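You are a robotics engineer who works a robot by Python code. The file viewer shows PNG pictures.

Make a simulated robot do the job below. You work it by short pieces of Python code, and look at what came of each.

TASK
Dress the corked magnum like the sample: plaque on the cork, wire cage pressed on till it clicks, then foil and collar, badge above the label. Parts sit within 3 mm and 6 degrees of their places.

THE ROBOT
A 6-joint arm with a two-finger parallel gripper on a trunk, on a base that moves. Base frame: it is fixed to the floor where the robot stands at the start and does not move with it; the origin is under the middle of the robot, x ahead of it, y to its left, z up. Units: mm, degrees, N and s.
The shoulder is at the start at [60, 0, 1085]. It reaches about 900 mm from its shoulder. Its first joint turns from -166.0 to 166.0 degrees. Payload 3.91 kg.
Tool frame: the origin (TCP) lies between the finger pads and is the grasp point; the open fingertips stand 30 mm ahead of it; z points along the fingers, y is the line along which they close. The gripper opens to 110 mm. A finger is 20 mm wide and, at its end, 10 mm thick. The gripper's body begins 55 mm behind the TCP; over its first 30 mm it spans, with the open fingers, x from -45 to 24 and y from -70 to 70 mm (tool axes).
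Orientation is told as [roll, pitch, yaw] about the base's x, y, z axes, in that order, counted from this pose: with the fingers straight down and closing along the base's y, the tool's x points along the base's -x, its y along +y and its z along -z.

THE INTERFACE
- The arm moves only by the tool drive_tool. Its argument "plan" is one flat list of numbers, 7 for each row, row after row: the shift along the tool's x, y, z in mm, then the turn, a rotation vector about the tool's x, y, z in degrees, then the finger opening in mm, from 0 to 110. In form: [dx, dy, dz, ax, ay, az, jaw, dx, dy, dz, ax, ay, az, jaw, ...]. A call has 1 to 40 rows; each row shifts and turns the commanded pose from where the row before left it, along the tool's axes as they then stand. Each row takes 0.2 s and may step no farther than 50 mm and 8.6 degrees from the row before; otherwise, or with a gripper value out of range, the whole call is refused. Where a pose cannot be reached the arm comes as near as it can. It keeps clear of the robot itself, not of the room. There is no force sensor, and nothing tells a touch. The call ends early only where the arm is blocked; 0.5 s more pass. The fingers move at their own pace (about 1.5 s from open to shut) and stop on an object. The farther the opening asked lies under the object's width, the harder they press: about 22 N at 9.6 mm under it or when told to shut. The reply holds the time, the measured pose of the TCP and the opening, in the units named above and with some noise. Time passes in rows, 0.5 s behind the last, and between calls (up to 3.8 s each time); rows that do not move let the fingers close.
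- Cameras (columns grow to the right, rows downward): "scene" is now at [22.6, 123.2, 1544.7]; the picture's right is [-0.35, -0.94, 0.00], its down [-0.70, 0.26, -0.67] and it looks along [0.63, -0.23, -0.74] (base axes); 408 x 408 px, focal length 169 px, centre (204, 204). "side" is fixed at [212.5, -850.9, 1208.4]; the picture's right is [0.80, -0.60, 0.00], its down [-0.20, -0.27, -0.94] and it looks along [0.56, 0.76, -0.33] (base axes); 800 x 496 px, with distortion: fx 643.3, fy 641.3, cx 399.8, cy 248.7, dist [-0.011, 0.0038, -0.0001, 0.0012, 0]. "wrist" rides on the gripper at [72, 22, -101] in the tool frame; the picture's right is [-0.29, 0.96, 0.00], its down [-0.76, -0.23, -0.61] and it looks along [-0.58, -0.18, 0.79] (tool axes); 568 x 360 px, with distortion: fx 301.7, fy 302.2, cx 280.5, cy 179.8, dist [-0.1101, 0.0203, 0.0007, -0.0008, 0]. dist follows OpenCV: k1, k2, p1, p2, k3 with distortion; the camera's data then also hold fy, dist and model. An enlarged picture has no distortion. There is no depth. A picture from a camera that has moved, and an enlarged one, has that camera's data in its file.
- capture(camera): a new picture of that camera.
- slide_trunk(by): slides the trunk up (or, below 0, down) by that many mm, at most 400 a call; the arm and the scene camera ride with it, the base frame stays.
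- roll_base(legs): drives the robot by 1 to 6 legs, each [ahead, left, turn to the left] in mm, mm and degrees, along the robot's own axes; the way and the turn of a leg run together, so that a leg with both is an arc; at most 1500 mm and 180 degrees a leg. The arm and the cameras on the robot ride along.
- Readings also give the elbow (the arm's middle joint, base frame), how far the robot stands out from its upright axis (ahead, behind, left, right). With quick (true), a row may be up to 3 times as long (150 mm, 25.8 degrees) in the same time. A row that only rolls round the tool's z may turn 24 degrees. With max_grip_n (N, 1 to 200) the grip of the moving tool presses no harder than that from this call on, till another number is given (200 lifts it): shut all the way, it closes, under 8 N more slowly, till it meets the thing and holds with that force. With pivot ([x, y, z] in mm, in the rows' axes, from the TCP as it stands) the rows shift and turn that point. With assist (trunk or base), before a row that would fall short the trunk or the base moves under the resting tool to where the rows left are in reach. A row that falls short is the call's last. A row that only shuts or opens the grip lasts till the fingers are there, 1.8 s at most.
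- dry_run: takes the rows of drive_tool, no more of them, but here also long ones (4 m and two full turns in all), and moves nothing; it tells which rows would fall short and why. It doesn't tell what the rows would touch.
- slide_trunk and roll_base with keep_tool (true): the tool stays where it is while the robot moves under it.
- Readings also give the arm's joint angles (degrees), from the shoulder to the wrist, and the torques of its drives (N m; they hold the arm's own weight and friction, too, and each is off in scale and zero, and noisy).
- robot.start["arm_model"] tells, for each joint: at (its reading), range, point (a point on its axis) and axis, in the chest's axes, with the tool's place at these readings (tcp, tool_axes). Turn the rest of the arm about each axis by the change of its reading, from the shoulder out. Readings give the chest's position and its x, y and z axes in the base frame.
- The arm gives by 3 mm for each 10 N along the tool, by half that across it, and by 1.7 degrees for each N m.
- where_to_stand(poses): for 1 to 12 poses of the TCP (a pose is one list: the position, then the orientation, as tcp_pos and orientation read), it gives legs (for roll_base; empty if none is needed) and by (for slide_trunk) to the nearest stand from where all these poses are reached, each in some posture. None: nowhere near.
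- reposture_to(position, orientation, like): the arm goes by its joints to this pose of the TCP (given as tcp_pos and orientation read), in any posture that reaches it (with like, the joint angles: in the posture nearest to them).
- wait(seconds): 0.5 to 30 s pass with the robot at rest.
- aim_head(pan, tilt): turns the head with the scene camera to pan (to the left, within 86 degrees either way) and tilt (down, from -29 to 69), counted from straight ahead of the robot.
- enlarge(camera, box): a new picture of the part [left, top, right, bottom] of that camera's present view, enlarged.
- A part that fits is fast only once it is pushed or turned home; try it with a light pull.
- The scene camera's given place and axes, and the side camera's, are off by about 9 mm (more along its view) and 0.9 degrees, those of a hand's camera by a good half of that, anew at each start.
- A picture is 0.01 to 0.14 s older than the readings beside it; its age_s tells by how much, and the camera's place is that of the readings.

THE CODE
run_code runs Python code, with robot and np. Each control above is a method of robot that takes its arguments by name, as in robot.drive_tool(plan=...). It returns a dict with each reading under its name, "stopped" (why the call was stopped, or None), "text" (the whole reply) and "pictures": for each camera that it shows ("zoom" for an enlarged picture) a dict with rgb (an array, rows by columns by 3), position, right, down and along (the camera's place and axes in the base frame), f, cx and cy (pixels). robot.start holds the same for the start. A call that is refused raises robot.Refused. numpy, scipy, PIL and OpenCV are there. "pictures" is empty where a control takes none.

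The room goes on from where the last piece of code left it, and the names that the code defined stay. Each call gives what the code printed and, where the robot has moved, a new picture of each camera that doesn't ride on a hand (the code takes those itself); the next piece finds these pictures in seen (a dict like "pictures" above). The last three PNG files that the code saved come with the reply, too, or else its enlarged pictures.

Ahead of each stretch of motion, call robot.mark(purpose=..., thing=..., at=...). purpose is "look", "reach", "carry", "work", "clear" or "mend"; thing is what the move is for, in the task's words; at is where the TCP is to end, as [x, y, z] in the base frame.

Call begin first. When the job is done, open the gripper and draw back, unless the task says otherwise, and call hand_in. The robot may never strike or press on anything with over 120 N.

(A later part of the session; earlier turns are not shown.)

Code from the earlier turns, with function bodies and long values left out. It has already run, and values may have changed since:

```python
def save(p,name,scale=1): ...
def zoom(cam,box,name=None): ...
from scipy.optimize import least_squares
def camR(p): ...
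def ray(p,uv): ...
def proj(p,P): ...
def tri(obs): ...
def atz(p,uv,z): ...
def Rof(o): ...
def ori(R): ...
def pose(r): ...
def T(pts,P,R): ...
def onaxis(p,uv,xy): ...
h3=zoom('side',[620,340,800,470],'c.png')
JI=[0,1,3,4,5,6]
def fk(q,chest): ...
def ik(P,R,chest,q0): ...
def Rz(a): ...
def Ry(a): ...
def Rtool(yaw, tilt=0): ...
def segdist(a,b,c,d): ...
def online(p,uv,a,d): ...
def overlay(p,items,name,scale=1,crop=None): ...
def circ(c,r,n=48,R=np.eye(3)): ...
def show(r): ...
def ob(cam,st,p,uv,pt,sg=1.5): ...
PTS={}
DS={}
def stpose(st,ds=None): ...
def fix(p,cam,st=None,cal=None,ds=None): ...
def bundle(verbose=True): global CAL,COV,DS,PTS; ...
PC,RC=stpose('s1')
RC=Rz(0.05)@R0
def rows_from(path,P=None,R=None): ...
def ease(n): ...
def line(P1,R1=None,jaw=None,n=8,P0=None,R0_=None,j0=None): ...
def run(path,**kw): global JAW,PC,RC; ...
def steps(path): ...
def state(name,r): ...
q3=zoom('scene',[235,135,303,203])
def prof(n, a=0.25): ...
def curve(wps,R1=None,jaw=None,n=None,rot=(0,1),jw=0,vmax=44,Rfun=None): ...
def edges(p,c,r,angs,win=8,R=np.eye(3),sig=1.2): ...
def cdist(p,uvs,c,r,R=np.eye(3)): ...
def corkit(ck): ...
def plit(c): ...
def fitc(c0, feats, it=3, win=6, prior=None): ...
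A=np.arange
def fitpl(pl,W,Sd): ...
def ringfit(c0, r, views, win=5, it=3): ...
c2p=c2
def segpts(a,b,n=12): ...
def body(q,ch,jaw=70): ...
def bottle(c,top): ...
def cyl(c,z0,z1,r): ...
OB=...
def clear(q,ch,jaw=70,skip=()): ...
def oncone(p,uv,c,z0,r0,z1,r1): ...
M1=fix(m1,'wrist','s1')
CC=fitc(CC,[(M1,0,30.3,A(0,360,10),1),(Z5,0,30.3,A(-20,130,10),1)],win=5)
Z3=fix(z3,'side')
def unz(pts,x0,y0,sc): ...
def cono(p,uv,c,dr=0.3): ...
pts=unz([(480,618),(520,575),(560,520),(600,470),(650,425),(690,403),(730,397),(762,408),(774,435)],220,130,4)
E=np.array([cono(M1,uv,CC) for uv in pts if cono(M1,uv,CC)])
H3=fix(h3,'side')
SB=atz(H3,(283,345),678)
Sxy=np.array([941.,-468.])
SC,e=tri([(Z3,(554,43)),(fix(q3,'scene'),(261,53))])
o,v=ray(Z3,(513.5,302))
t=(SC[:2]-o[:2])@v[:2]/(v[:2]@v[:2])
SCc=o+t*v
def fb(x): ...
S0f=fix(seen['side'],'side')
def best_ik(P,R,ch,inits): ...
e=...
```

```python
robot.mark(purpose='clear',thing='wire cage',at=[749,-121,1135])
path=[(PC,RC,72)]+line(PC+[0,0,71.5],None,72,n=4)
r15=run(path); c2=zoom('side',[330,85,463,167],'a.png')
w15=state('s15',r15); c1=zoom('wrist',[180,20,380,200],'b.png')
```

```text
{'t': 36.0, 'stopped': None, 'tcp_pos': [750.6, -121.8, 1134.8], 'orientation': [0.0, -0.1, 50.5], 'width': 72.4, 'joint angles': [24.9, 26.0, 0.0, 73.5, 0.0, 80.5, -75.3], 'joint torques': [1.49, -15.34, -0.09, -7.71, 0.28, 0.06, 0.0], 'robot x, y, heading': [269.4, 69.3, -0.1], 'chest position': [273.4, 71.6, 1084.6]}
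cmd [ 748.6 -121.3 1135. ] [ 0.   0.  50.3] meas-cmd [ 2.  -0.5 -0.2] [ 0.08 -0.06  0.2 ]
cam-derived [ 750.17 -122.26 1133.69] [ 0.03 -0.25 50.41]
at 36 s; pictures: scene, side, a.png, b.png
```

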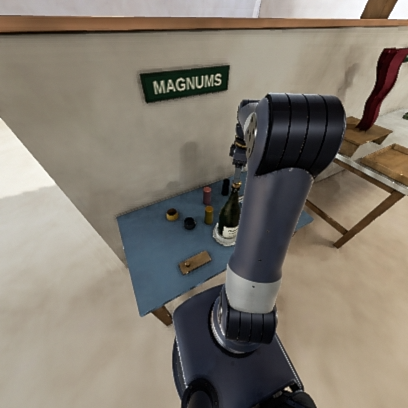

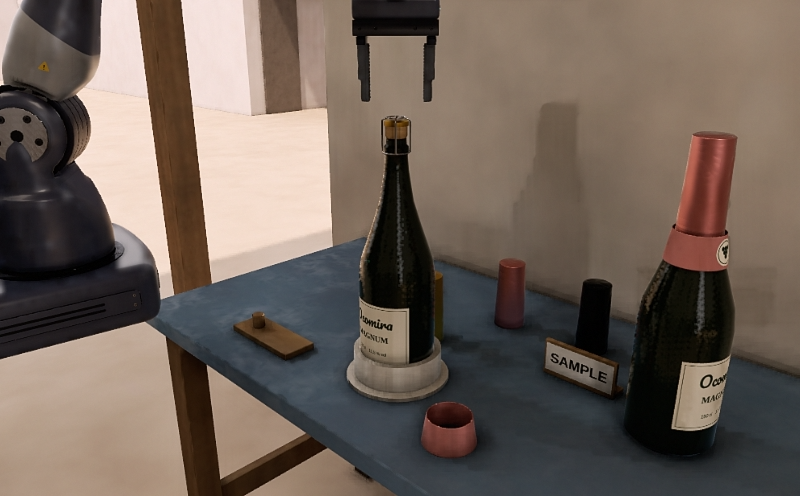

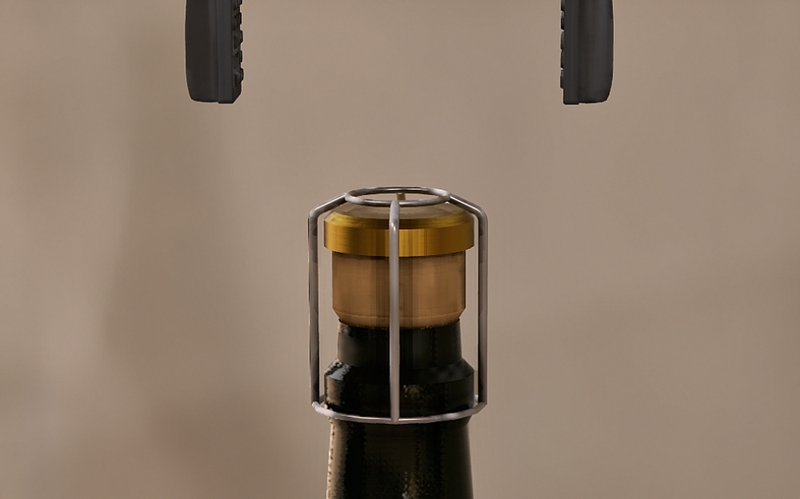

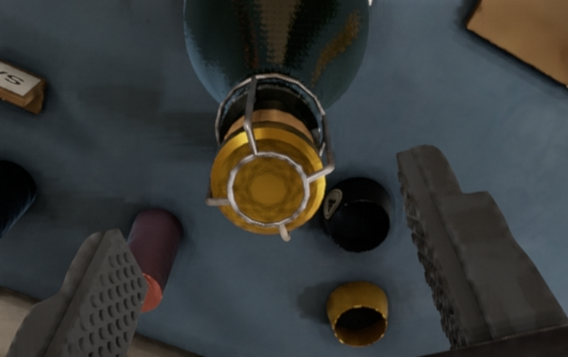

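```python
c2n=c2
a=np.hstack([c2p['rgb'][170:450,290:510],c2n['rgb'][170:450,290:510]]); save(a,'a.png',3)
c3=zoom('scene',[205,150,273,218],'b.png')
```

```text
at 36 s; pictures: a.png, b.png
```

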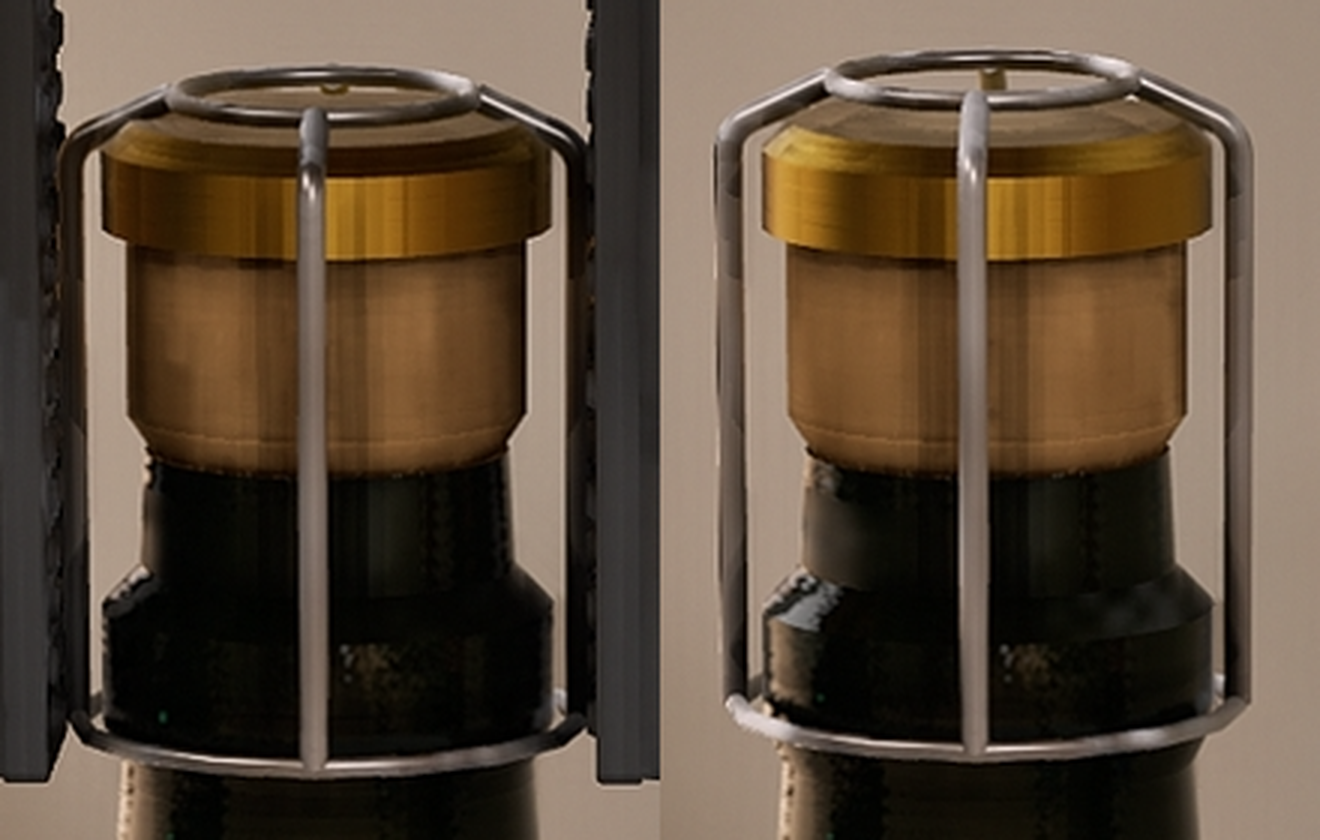

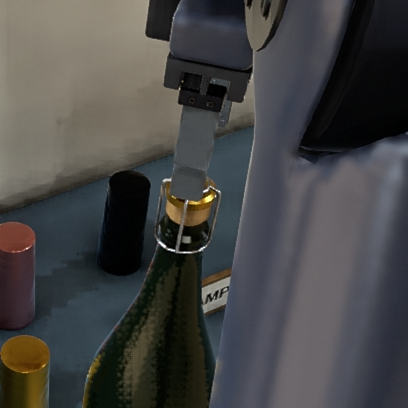

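```python
Pg=np.array([748.4,-121.2,1073.])
robot.mark(purpose='mend',thing='wire cage',at=[750,-121,1073])
path=line(Pg,None,50,n=5)+[(Pg,RC,50),(Pg,RC,0)]
r16=run(path,max_grip_n=3); c2a=zoom('side',[330,85,463,167])
robot.mark(purpose='mend',thing='wire cage',at=[750,-121,1095])
r17=run(line(Pg+[0,0,22],n=6)); c2=zoom('side',[330,85,463,167])
a=np.hstack([c2a['rgb'][50:470,220:580],c2['rgb'][50:470,220:580]]); save(a,'a.png',2)
```

```text
{'t': 39.1, 'stopped': None, 'tcp_pos': [749.2, -121.4, 1072.9], 'orientation': [0.0, 0.2, 50.3], 'width': 41.0, 'joint angles': [24.8, 29.1, 0.0, 80.1, -0.2, 70.9, -75.1], 'joint torques': [1.21, -16.59, -0.08, -7.05, 0.24, 0.27, 0.06], 'robot x, y, heading': [269.4, 69.3, -0.1], 'chest position': [273.4, 71.6, 1084.6]}
cmd [ 748.4 -121.2 1073. ] [ 0.   0.  50.3] meas-cmd [ 0.8 -0.2 -0.1] [-0.15  0.13 -0.  ]
{'t': 40.6, 'stopped': None, 'tcp_pos': [749.2, -121.5, 1095.7], 'orientation': [0.0, 0.2, 50.3], 'width': 40.7, 'joint angles': [24.8, 28.0, 0.0, 77.7, -0.2, 74.4, -75.1], 'joint torques': [1.0, -15.79, 0.14, -7.97, 0.26, 0.21, 0.06], 'robot x, y, heading': [269.4, 69.3, -0.1], 'chest position': [273.4, 71.6, 1084.6]}
cmd [ 748.4 -121.2 1095. ] [ 0.   0.  50.3] meas-cmd [ 0.8 -0.3  0.7] [-0.15  0.13 -0.  ]
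at 41 s; pictures: scene, side, a.png
```

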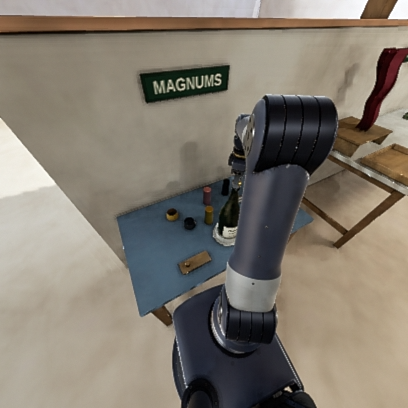

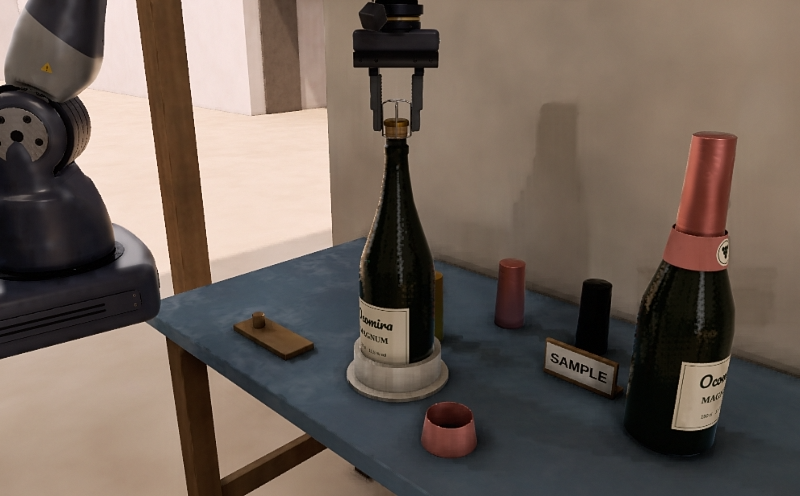

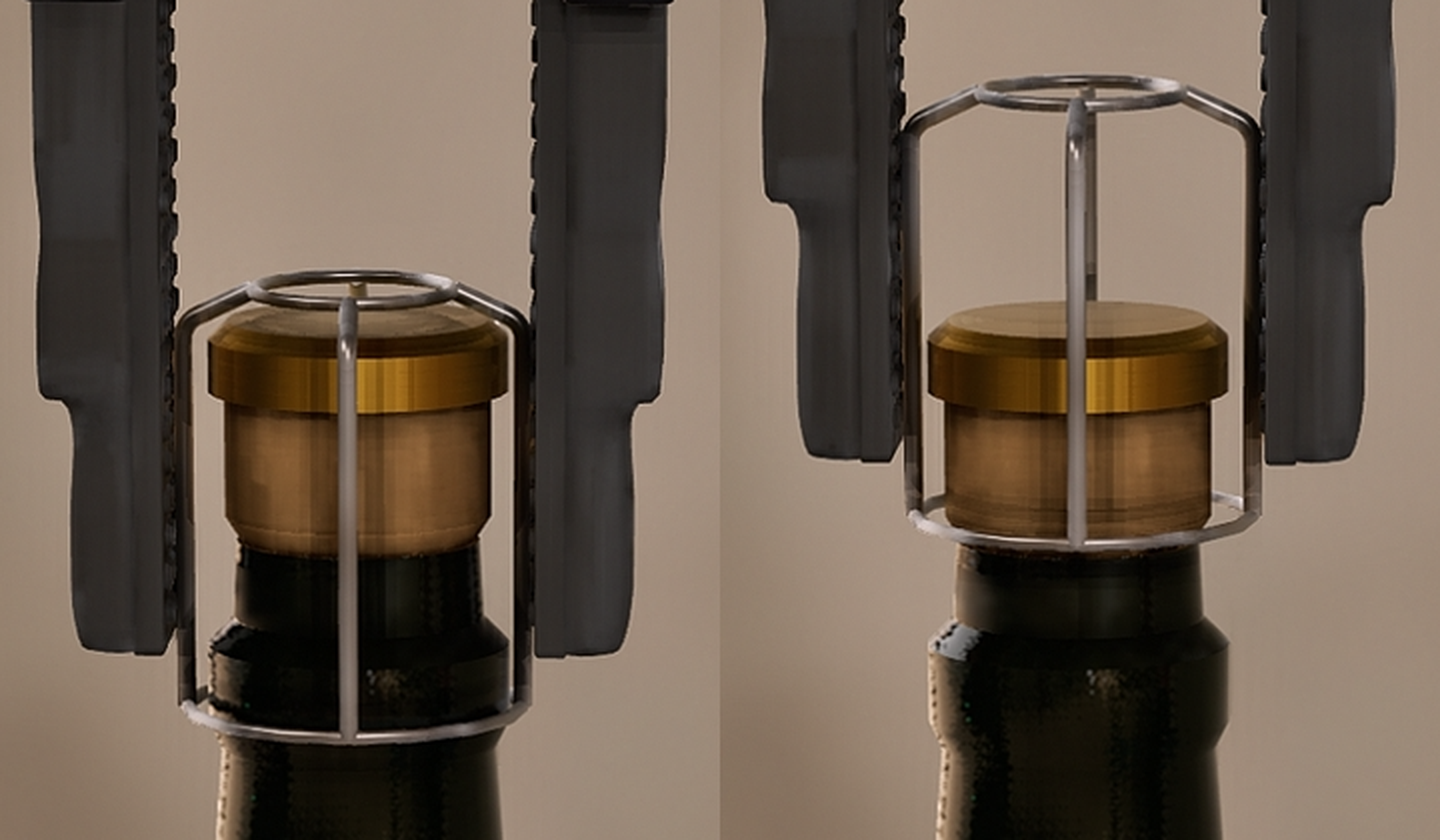

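```python
P0=PC+[0.2,-0.2,0]
robot.mark(purpose='work',thing='wire cage',at=[750,-121,1069])
dn=[(np.r_[P0[:2],z],RC,0) for z in (1093,1088,1081,1075,1070,1066,1062,1059,1058,1058)]
r18=run(dn,max_grip_n=200); c2=zoom('side',[330,85,463,167])
a=np.hstack([c2p['rgb'][150:470,220:580],c2['rgb'][150:470,220:580]]); save(a,'a.png',2)
```

```text
{'t': 42.7, 'stopped': None, 'tcp_pos': [748.4, -122.4, 1066.3], 'orientation': [-0.2, 0.1, 50.4], 'width': 40.6, 'joint angles': [24.9, 29.7, 0.0, 80.6, -0.1, 69.6, -75.3], 'joint torques': [2.44, -7.16, -0.19, -1.62, -0.05, 0.01, 0.12], 'robot x, y, heading': [269.4, 69.3, -0.1], 'chest position': [272.4, 71.9, 1085.2]}
cmd [ 748.6 -121.4 1058. ] [ 0.   0.  50.3] meas-cmd [-0.2 -1.   8.3] [-0.2  -0.09  0.1 ]
at 43 s; pictures: scene, side, a.png
```

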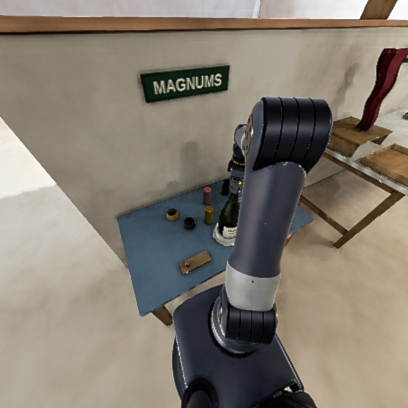

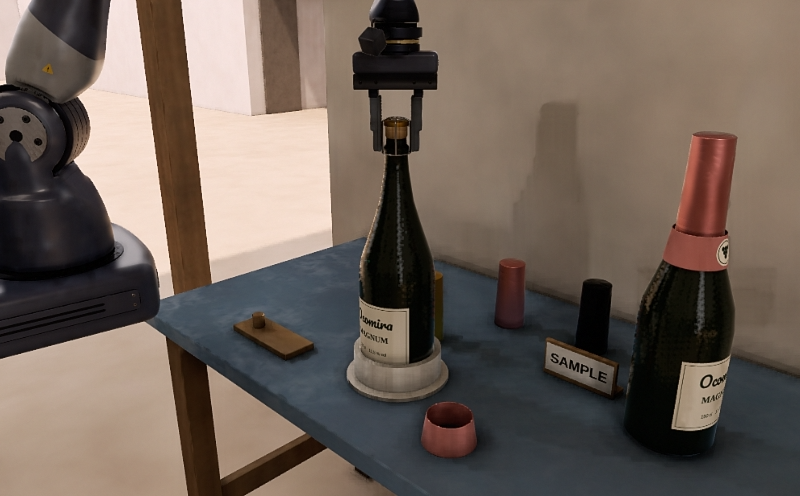

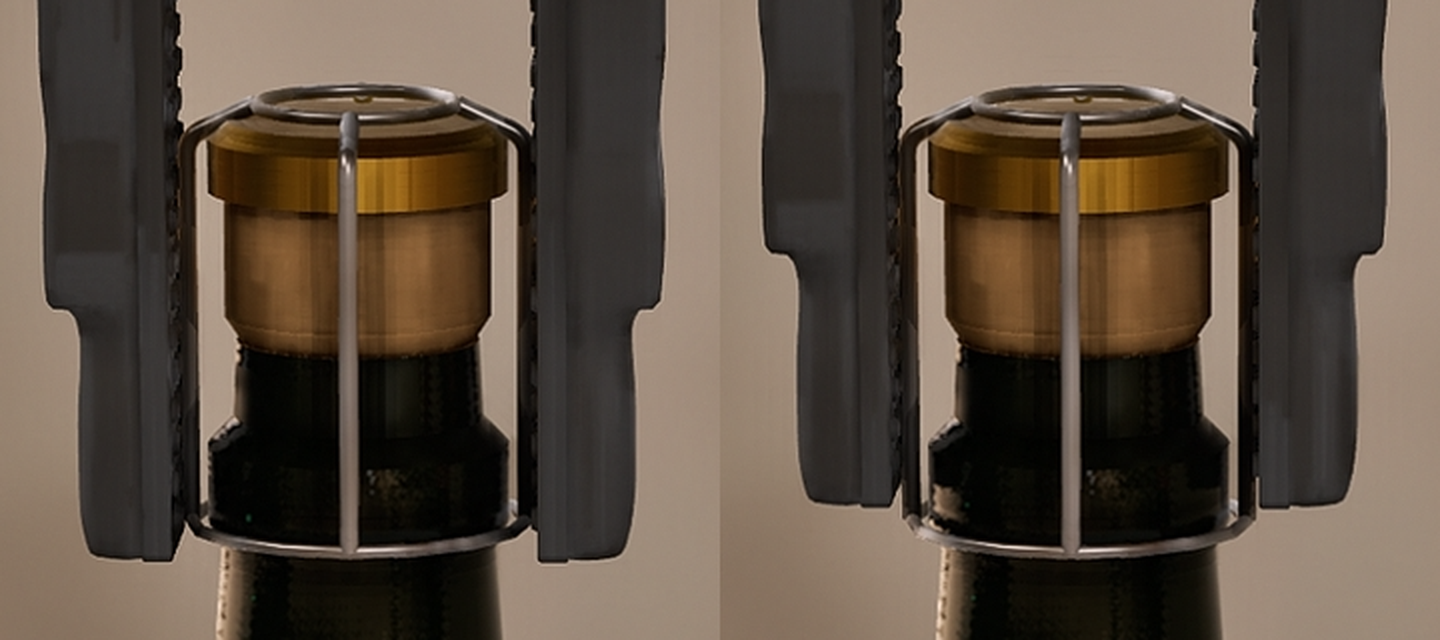

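```python
robot.mark(purpose='work',thing='wire cage',at=[750,-121,1074])
r19=run([(np.r_[PC[:2],z],RC,0) for z in (1060,1063.5,1065.5)]); c2a=zoom('side',[330,85,463,167])
r20=run([(np.r_[PC[:2],z],RC,0) for z in (1065.5,1065.5,1066.5,1068.5,1071,1073,1074)],max_grip_n=3); c2=zoom('side',[330,85,463,167])
a=np.hstack([c2a['rgb'][150:470,220:580],c2['rgb'][150:470,220:580]]); save(a,'a.png',2)
```

```text
{'t': 43.5, 'stopped': None, 'tcp_pos': [748.4, -122.5, 1066.2], 'orientation': [-0.1, 0.0, 50.5], 'width': 40.3, 'joint angles': [24.9, 29.6, 0.0, 80.6, -0.1, 69.8, -75.3], 'joint torques': [2.17, -16.07, 0.08, -6.63, -0.27, 0.43, 0.07], 'robot x, y, heading': [269.4, 69.3, -0.1], 'chest position': [274.8, 70.5, 1083.7]}
cmd [ 748.6 -121.4 1065.5] [ 0.   0.  50.3] meas-cmd [-0.2 -1.1  0.7] [-0.06 -0.08  0.2 ]
{'t': 45.2, 'stopped': None, 'tcp_pos': [749.7, -121.9, 1074.1], 'orientation': [-0.1, 0.1, 50.5], 'width': 40.9, 'joint angles': [24.9, 29.1, 0.0, 80.2, -0.2, 70.7, -75.3], 'joint torques': [0.87, -17.44, 0.35, -7.98, 0.45, 0.63, 0.02], 'robot x, y, heading': [269.4, 69.3, -0.1], 'chest position': [274.9, 70.1, 1083.9]}
cmd [ 748.6 -121.4 1074. ] [ 0.   0.  50.3] meas-cmd [ 1.1 -0.5  0.1] [-0.14 -0.01  0.2 ]
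at 45 s; pictures: scene, side, a.png
```

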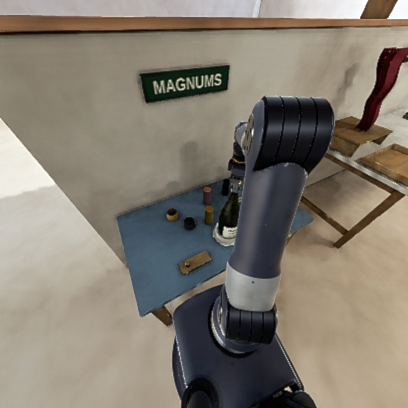

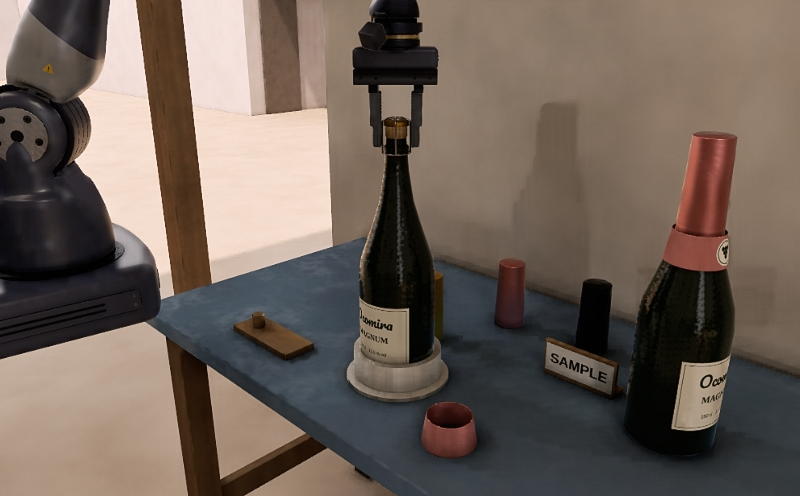

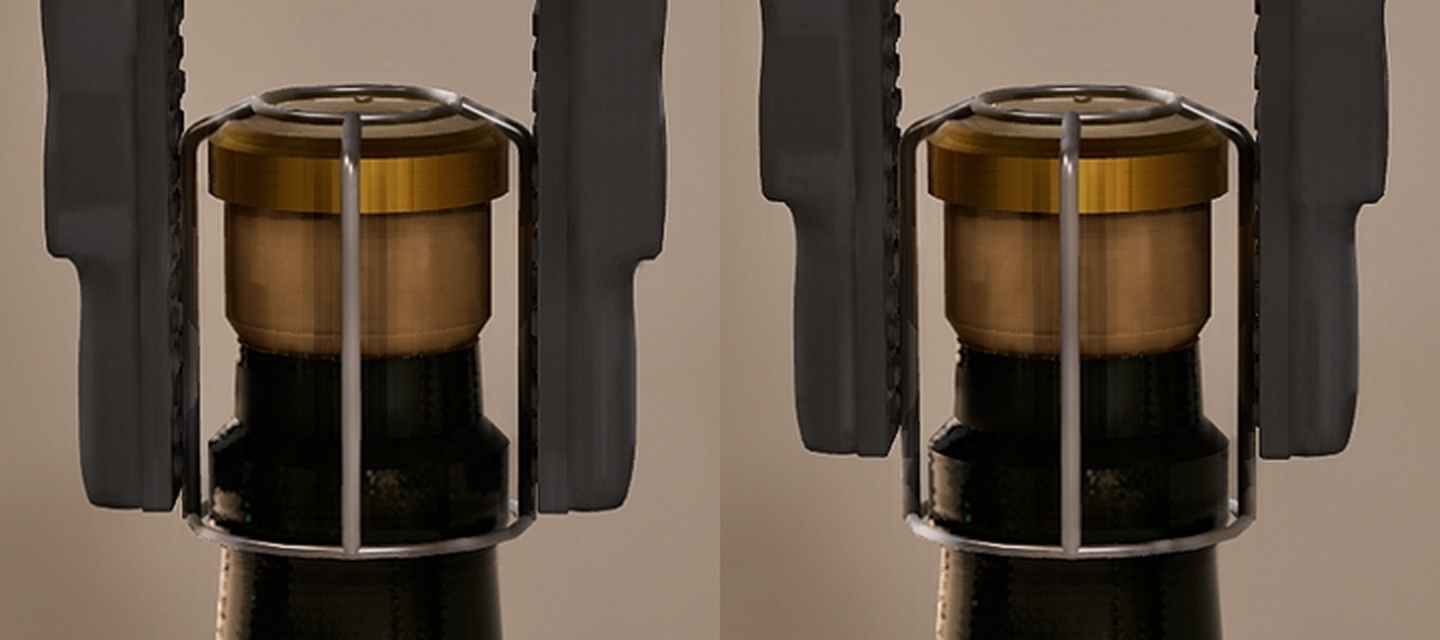

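```python
robot.mark(purpose='clear',thing='wire cage',at=[749,-121,1135])
path=[(PC,RC,52)]+line(np.r_[PC[:2],1135],None,72,n=4)
r21=run(path,max_grip_n=10); c2=zoom('side',[330,85,463,167])
a=np.hstack([c2n['rgb'][150:470,220:580],c2['rgb'][150:470,220:580]]); save(a,'a.png',2)
```

```text
{'t': 46.9, 'stopped': None, 'tcp_pos': [751.3, -123.5, 1137.1], 'orientation': [-0.1, 0.1, 50.5], 'width': 72.2, 'joint angles': [25.0, 26.1, 0.0, 73.0, -0.2, 80.9, -75.3], 'joint torques': [0.64, -15.49, -0.21, -7.72, 0.26, 0.26, 0.08], 'robot x, y, heading': [269.4, 69.3, -0.1], 'chest position': [274.8, 70.3, 1083.9]}
cmd [ 748.6 -121.4 1135. ] [ 0.   0.  50.3] meas-cmd [ 2.7 -2.1  2.1] [-0.14 -0.01  0.2 ]
at 47 s; pictures: scene, side, a.png
```

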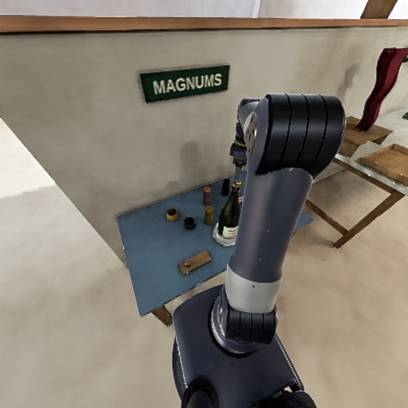

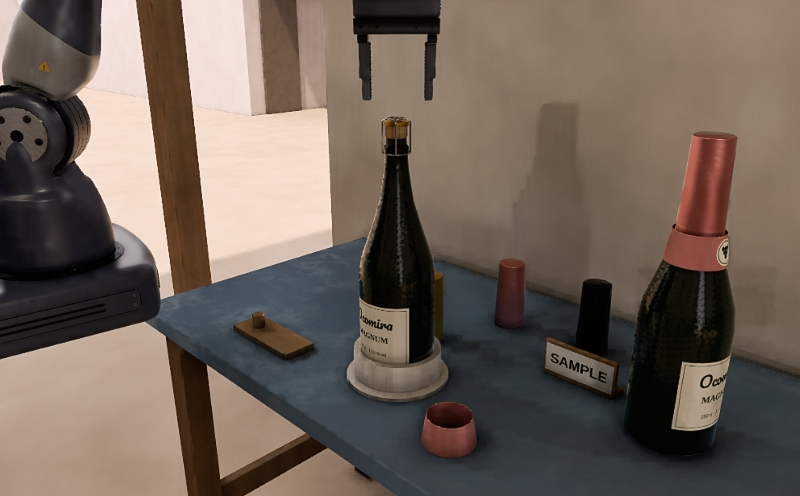

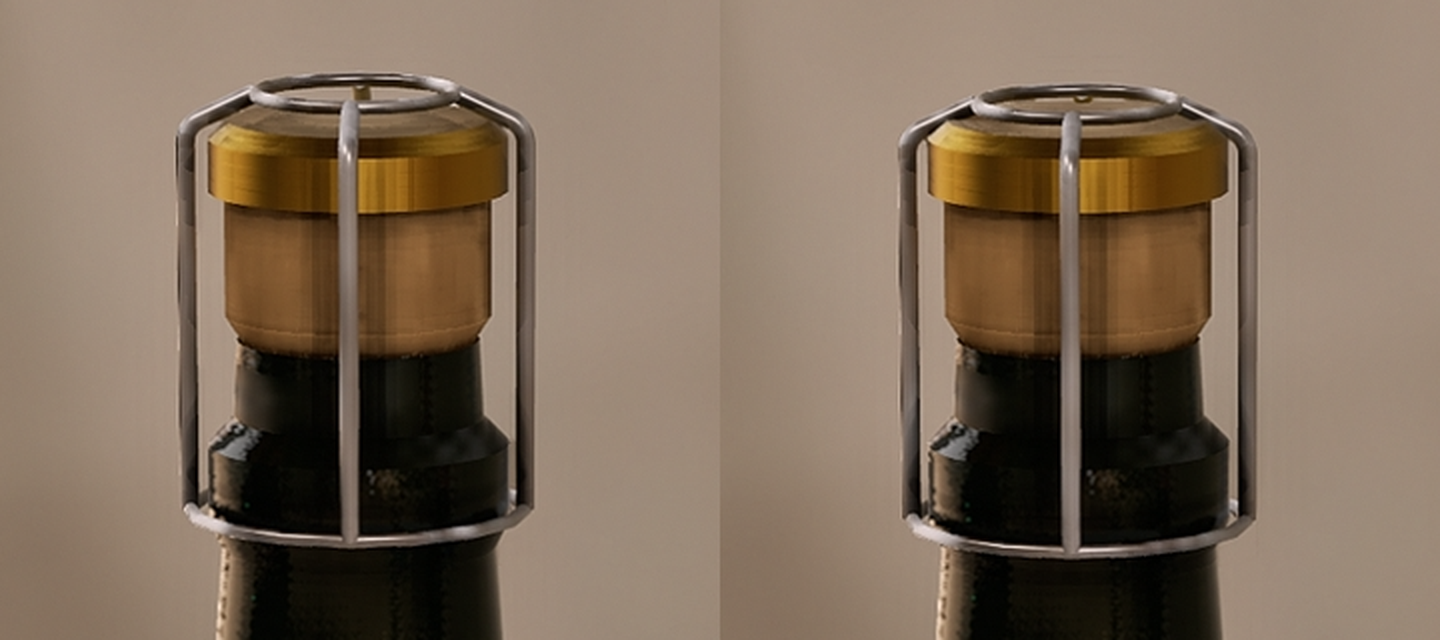

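```python
robot.mark(purpose='reach',thing='foil',at=[900,-212,1137])
r22=show(robot.roll_base(legs=[[150,-90,0]])); print(r22['text'])
w22=state('s22',r22); save(w22,'a.png',2)
```

```text
{'t': 48.6, 'stopped': None, 'tcp_pos': [901.1, -217.8, 1136.1], 'orientation': [0.1, 0.2, 50.3], 'width': 72.2, 'joint angles': [24.9, 26.0, 0.0, 73.1, -0.2, 81.0, -75.3], 'joint torques': [1.16, -15.11, 0.18, -7.99, 0.16, 0.18, 0.04], 'robot x, y, heading': [421.9, -18.7, -0.3], 'chest position': [423.1, -21.6, 1084.2]}
t: 48.6
tcp_pos: [901.1, -217.8, 1136.1]
orientation: [0.1, 0.2, 50.3]
width: 72.2
joint angles: [24.9, 26.0, 0.0, 73.1, -0.2, 81.0, -75.3]
joint torques: [1.16, -15.11, 0.18, -7.99, 0.16, 0.18, 0.04]
elbow: [598.8, -79.2, 1425.8]
trunk travel left (down, up): [-525.0, 65.0]
robot x, y, heading: [421.9, -18.7, -0.3]
stands out: [536.0, 296.0, 296.0, 296.0]
chest position: [423.1, -21.6, 1084.2]
chest axes: [[1.0, -0.004, -0.0007], [0.004, 1.0, 0.0], [0.0007, 0.0, 1.0]]
head pan, tilt: [-20.3, 47.9]
cam-derived [ 901.38 -217.57 1137.27] [ 0.02  0.02 50.28]
at 49 s; pictures: scene, side, a.png
```

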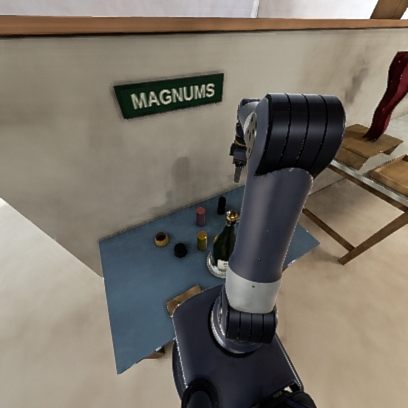

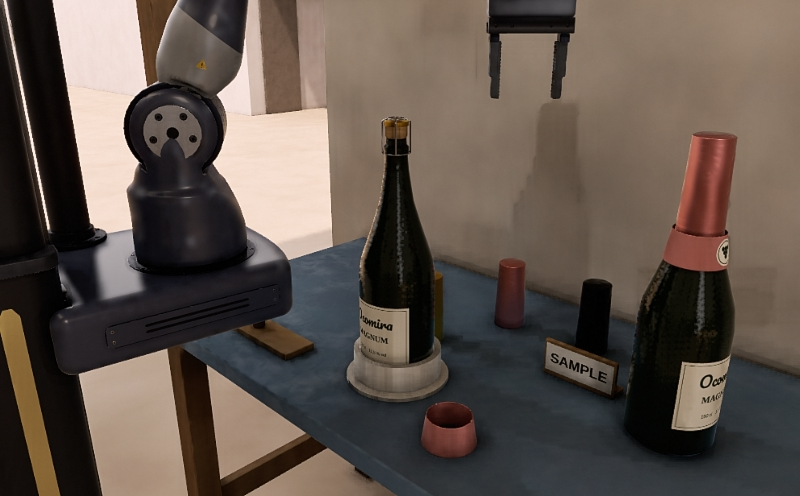

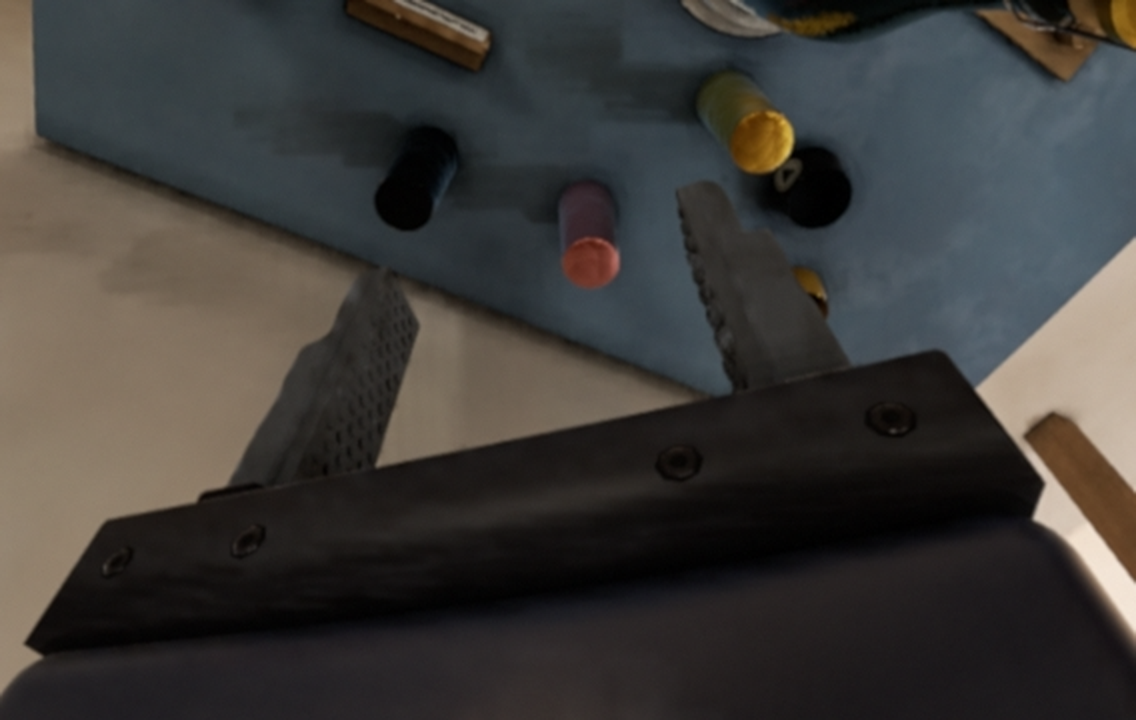

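```python
f4=zoom('wrist',[255,80,350,155],'a.png'); f5=zoom('wrist',[335,25,430,100])
ob('wrist','s22',w22,(295.2,131),'pink',.7); ob('wrist','s22',w22,(381,70.5),'goldtop',.7); ob('wrist','s22',w22,(201.5,101),'black',1.2)
bundle(False); print(PTS['pink'],PTS['cork'],PTS['collar'],DS['s22'])
PC=stpose('s22')[0]-[1,-1,1]; RC=Rtool(50.2)
CH=(np.array(r22['chest position'],float),np.array(r22['chest axes'],float).T); qn=np.array(r22['joint angles'])[JI]
def check(path,q0,skip=(),every=1,verbose=True):
    q=np.array(q0,float); out=[]
    for p,r,j in path[::every]:
        q,e=ik(p,r,CH,q); out.append((p.round(0).tolist(),q.round(0).tolist(),round(e,1),clear(q,CH,max(j,45),skip)))
    if verbose:
        for o in out: print(o)
    return q
pk=PTS['pink']
path=curve([[975,-135,1040],[1015,-102,925],[pk[0],pk[1],850]],None,76); print(steps(path))
check(path+line([pk[0],pk[1],790],n=2,P0=path[-1][0]),qn)
print(robot.dry_run(plan=[float(x) for x in rows_from(path+line([pk[0],pk[1],790],n=3,P0=path[-1][0])).ravel()])['text'])
```

```text
[1024.5   -98.54  796.71] [ 750.28 -120.62 1077.12] [ 701.96 -299.07  718.72] [-0.17 -0.07 -0.04 -0.01  0.02  0.01]
(10, np.float64(42.5), np.float64(0.0))
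([908.0, -208.0, 1129.0], [23.0, 27.0, 73.0, -0.0, 80.0, -74.0], np.float64(0.0), (106, 'fingers/bottle'))
([926.0, -186.0, 1110.0], [20.0, 29.0, 73.0, -0.0, 78.0, -70.0], np.float64(0.0), (113, 'fingers/bottle'))
([948.0, -162.0, 1083.0], [16.0, 33.0, 73.0, -0.0, 74.0, -67.0], np.float64(0.0), (121, 'palm/bottle'))
([968.0, -141.0, 1052.0], [14.0, 36.0, 73.0, -0.0, 71.0, -64.0], np.float64(0.0), (128, 'palm/bottle'))
([986.0, -125.0, 1017.0], [11.0, 41.0, 72.0, -0.0, 67.0, -62.0], np.float64(0.0), (111, 'palm/wall'))
([1001.0, -112.0, 979.0], [10.0, 45.0, 71.0, -0.0, 63.0, -60.0], np.float64(0.0), (95, 'palm/wall'))
([1012.0, -104.0, 939.0], [8.0, 50.0, 70.0, -0.0, 60.0, -59.0], np.float64(0.0), (82, 'palm/wall'))
([1020.0, -100.0, 897.0], [8.0, 55.0, 69.0, -0.0, 56.0, -58.0], np.float64(0.0), (74, 'palm/wall'))
([1024.0, -99.0, 863.0], [8.0, 59.0, 68.0, -0.0, 53.0, -58.0], np.float64(0.0), (70, 'palm/wall'))
([1025.0, -99.0, 850.0], [8.0, 61.0, 68.0, -0.0, 51.0, -58.0], np.float64(0.0), (69, 'palm/wall'))
([1025.0, -99.0, 820.0], [8.0, 64.0, 67.0, -0.0, 49.0, -58.0], np.float64(0.0), (69, 'palm/wall'))
([1025.0, -99.0, 790.0], [8.0, 68.0, 66.0, -0.0, 46.0, -58.0], np.float64(0.0), (69, 'upper/bottle'))
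every row is in reach
at 49 s; pictures: scene, side, a.png
```

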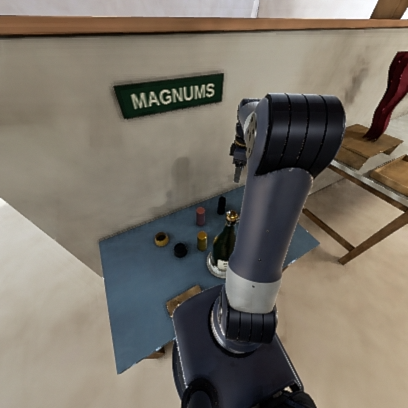

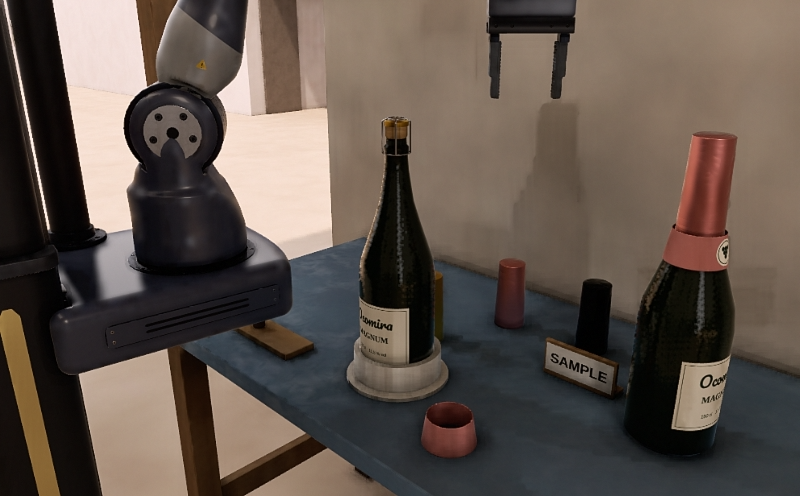

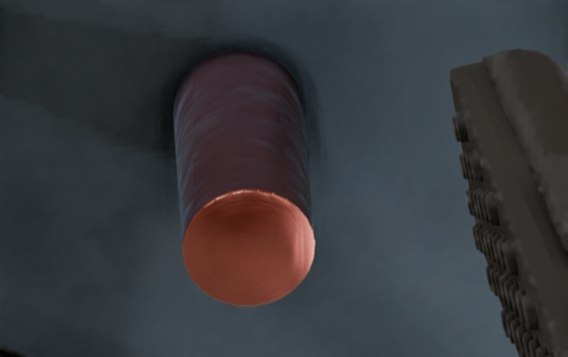

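```python
path=curve([[975,-135,1040],[1015,-102,925],[pk[0],pk[1],845]],None,72)
robot.mark(purpose='reach',thing='foil',at=[1024.5,-98.5,788])
r23=run(path); w23=state('s23',r23)
f6=zoom('wrist',[180,20,380,200],'a.png'); f7=zoom('side',[445,220,578,302],'b.png')
W=fix(f6,'wrist','s23'); Sd=fix(f7,'side')
pf=fitc(pk,[(W,0,23.1,A(-30,140,10),1),(W,0,23.1,A(170,300,10),.5),(Sd,0,23.1,A(-20,130,10),1),(Sd,-15,23.7,[133]*3+[313]*3,.5)],win=7)
P,R=stpose('s23'); print(P,R.T@(pf-P)); overlay(W,[(circ(pf,23.1),'lime'),(circ(pf-[0,0,118.5],27.2),'cyan')],'c.png',2)
```

```text
{'t': 51.2, 'stopped': None, 'tcp_pos': [1023.8, -99.7, 846.0], 'orientation': [0.2, 0.2, 50.3], 'width': 72.2, 'joint angles': [8.0, 61.2, 0.0, 68.0, -0.2, 51.0, -58.3], 'joint torques': [0.87, -21.83, 0.03, -6.04, 0.22, 0.28, -0.02], 'robot x, y, heading': [421.8, -18.7, -0.3], 'chest position': [423.6, -21.3, 1084.2]}
cmd [1024.5   -98.54  845.  ] [ 0.   0.  50.2] meas-cmd [-0.7  -1.16  1.  ] [-0.03  0.28  0.1 ]
cam-derived [1025.94 -100.12  844.52] [ 0.09  0.03 50.19]
fit [1024.71  -98.24  796.35] rms 2.38 [np.float64(0.2), np.float64(-1.7), np.float64(-0.3), np.float64(-1.6)]
[1024.87  -99.91  845.26] [-1.29  1.07 48.91]
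at 51 s; pictures: scene, side, a.png, b.png, c.png
```

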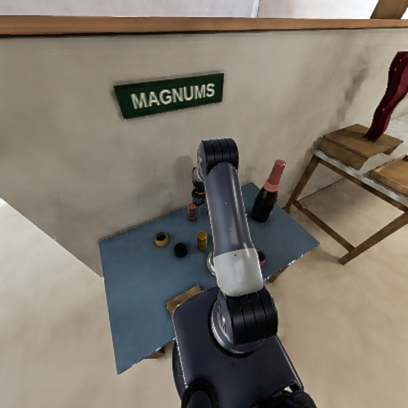

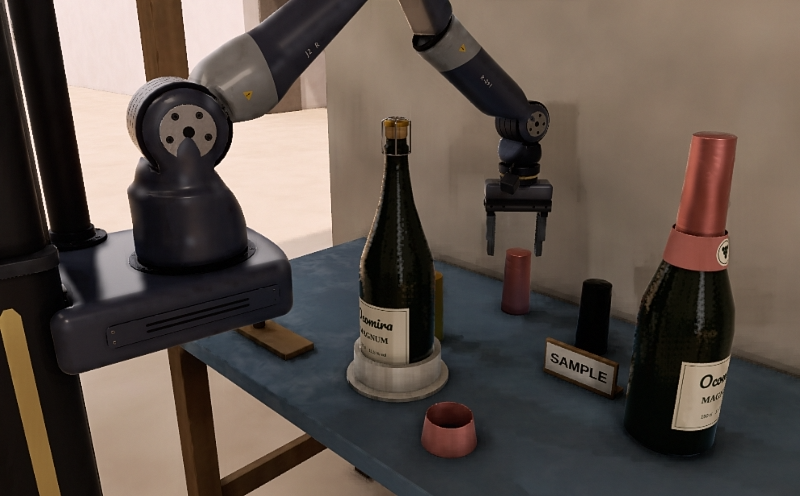

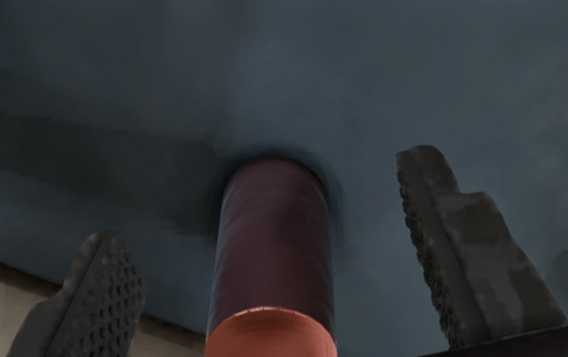

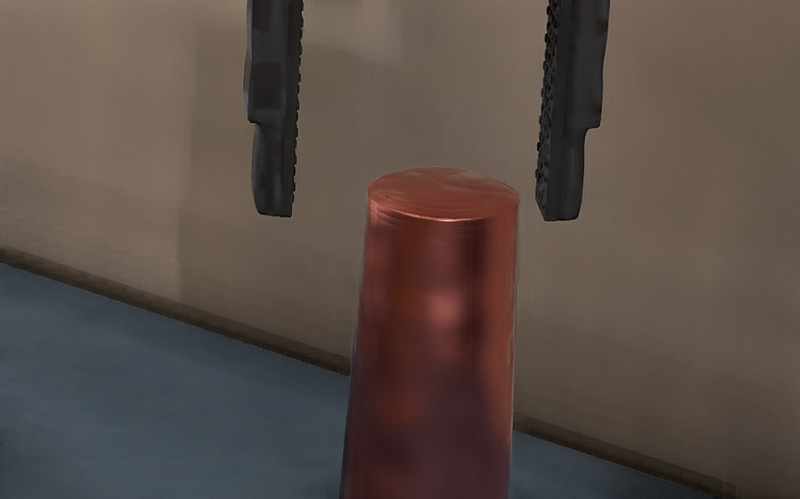

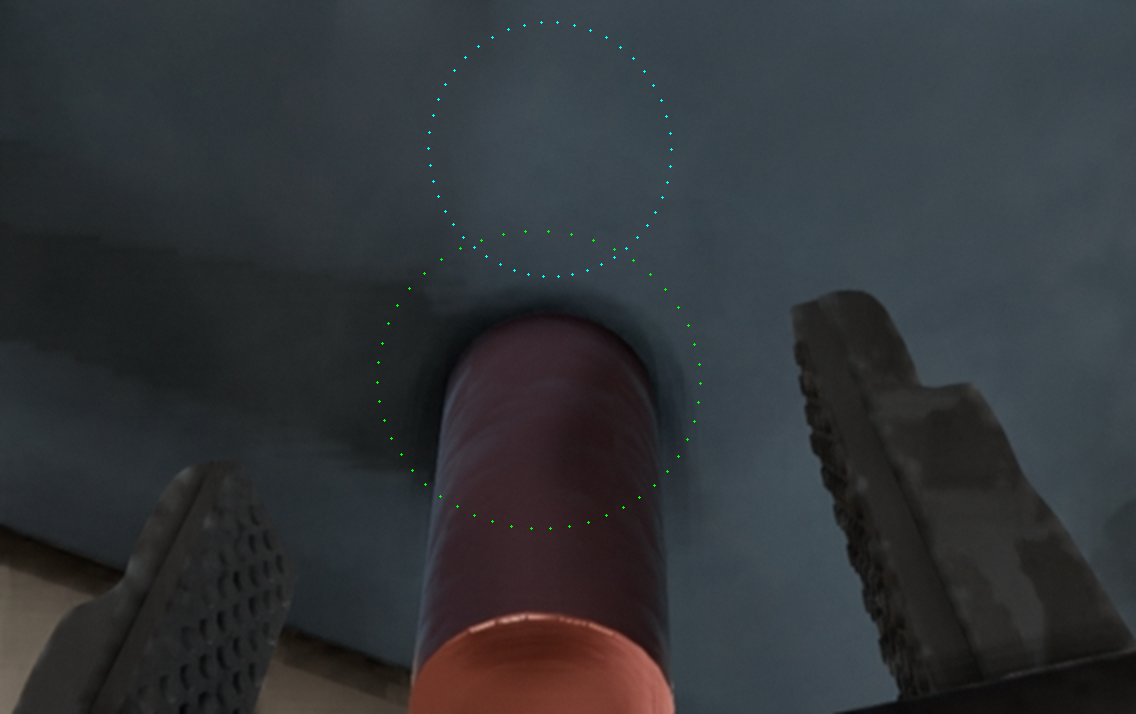

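```python
f8=zoom('wrist',[210,80,360,240],'a.png'); f9=zoom('side',[450,240,583,322],'b.png'); f10=zoom('scene',[155,180,223,248],'c.png')
print(atz(fix(f7,'side'),(444,194),796.7))
```

```text
[1076.91  -64.21  796.7 ]
at 51 s; pictures: a.png, b.png, c.png
```

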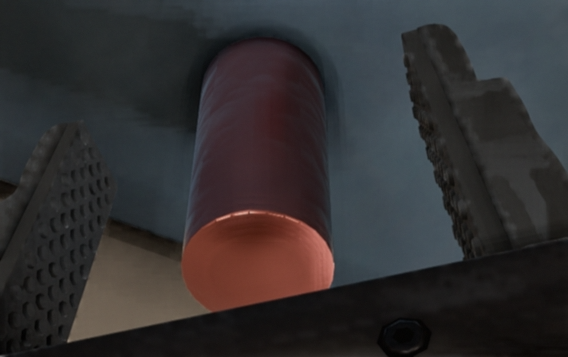

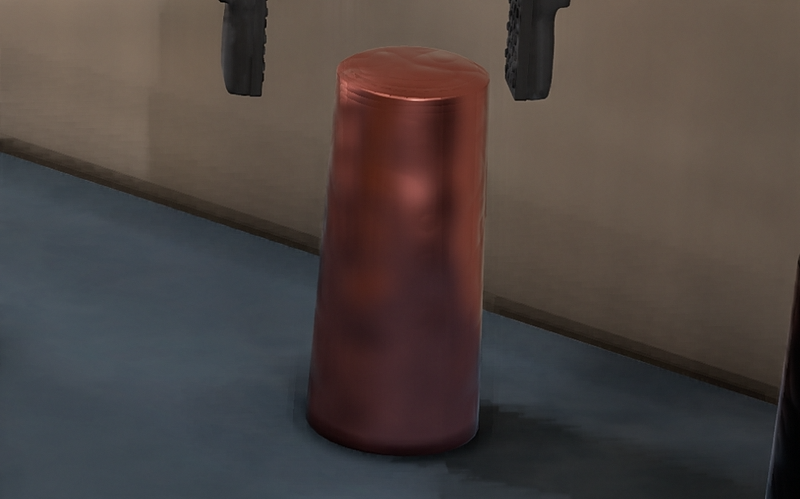

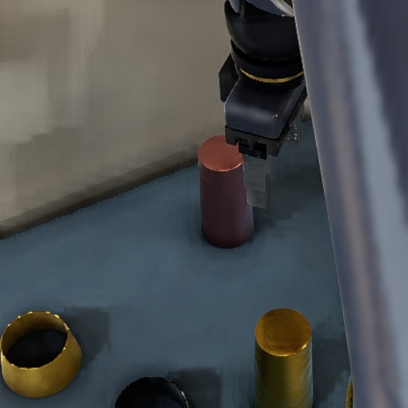

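```python
W=fix(f8,'wrist','s23'); Sd=fix(f9,'side'); Sc=fix(f10,'scene')
p0,e=tri([(W,(258,263)),(Sd,(413,73)),(Sc,(221,153))]); print(p0,e)
pf=fitc(p0,[(W,0,23.1,A(110,330,10),1),(Sd,0,23.1,A(-20,130,10),1),(Sd,-15,23.7,[133]*3+[313]*3,.5)],win=6)
overlay(W,[(circ(pf,23.1),'lime'),(circ(pf-[0,0,118.5],27.2),'cyan')],'a.png',2)
print('wall gap',(np.array([1182.,-129])-pf[:2])@np.array([.989,.148]), atz(Sd,(0,152),678),atz(Sd,(775,404),678))
qn=np.array(r23['joint angles'])[JI]
for yaw in (50,30,20,10):
    q,e=ik(np.r_[pf[:2],788],Rtool(yaw),CH,qn); print(yaw,q.round(0),clear(q,CH,66),clear(q,CH,66,skip=[(b,'wall') for b in ()]))
S=body(q,CH)
for bn,(X,r) in S.items():
    C,rr=OB['bottle']; dh=np.maximum(np.linalg.norm(X[:,None,:2]-C[None,:,:2],axis=2)-rr,0); print(bn,round(np.sqrt(dh**2+(X[:,None,2]-C[None,:,2])**2).min()-r),round(((np.array([1182.,-129])-X[:,:2])@np.array([.989,.148])).min()-r))
```

```text
[1076.81  -63.49  795.73] [1.7, 0.9, 1.1]
fit [1076.62  -64.03  797.02] rms 0.91 [np.float64(-0.3), np.float64(0.2), np.float64(-0.2)]
wall gap 94.60427929156579 [1135.55  194.07  678.  ] [1184.18 -131.35  678.  ]
50 [  4.  74.  52.  -0.  54. -54.] (13, 'palm/wall') (13, 'palm/wall')
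30 [  4.  74.  52.  -0.  54. -34.] (25, 'palm/wall') (25, 'palm/wall')
20 [  4.  74.  52.  -0.  54. -24.] (35, 'palm/wall') (35, 'palm/wall')
10 [  4.  74.  52.  -0.  54. -14.] (36, 'wrist/wall') (36, 'wrist/wall')
upper 54 281
elbow 70 271
fore 80 40
wrist 235 36
flange 234 53
palm 247 46
cam 172 121
fingers 252 82
at 51 s; pictures: a.png
```

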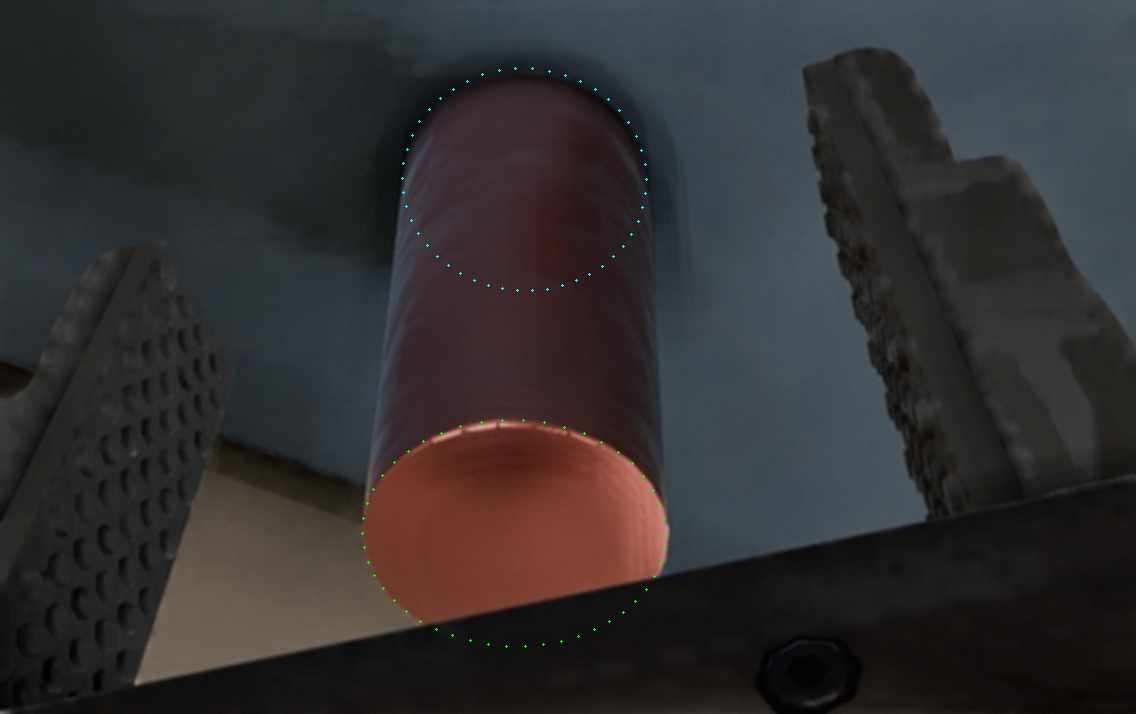

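```python
robot.mark(purpose='reach',thing='foil',at=[1076.6,-64,788])
path=line([pf[0],pf[1]+1,840],Rtool(15),72,n=7); print(steps(path))
r24=run(path); w24=state('s24',r24)
f8=zoom('wrist',[180,10,380,190]); f9=zoom('side',[450,220,583,302],'b.png')
W=fix(f8,'wrist','s24'); Sd=fix(f9,'side')
pf2=fitc(pf,[(W,0,23.1,A(0,360,10),1),(Sd,0,23.1,A(-20,130,10),1)],win=7)
P,R=stpose('s24'); print(P,pf2-P); overlay(W,[(circ(pf2,23.1),'lime'),(circ(pf2-[0,0,118.5],27.2),'cyan')],'a.png',2)
```

```text
(7, np.float64(13.5), np.float64(7.5))
{'t': 53.0, 'stopped': None, 'tcp_pos': [1075.5, -65.2, 840.5], 'orientation': [0.1, 0.3, 14.9], 'width': 72.2, 'joint angles': [4.0, 67.7, 0.0, 54.6, 0.1, 58.0, -19.1], 'joint torques': [0.94, -23.9, -0.02, -6.39, 0.38, 0.15, 0.02], 'robot x, y, heading': [421.8, -18.7, -0.3], 'chest position': [424.5, -20.7, 1084.9]}
cmd [1076.62  -63.03  840.  ] [ 0.  0. 15.] meas-cmd [-1.12 -2.17  0.5 ] [ 0.02  0.32 -0.1 ]
cam-derived [1076.26  -64.77  840.81] [ 0.17  0.18 14.8 ]
fit [1077.3   -63.87  797.07] rms 1.07 [np.float64(-0.8), np.float64(0.6)]
[1075.88  -64.99  840.65] [  1.42   1.12 -43.58]
at 53 s; pictures: scene, side, b.png, a.png
```

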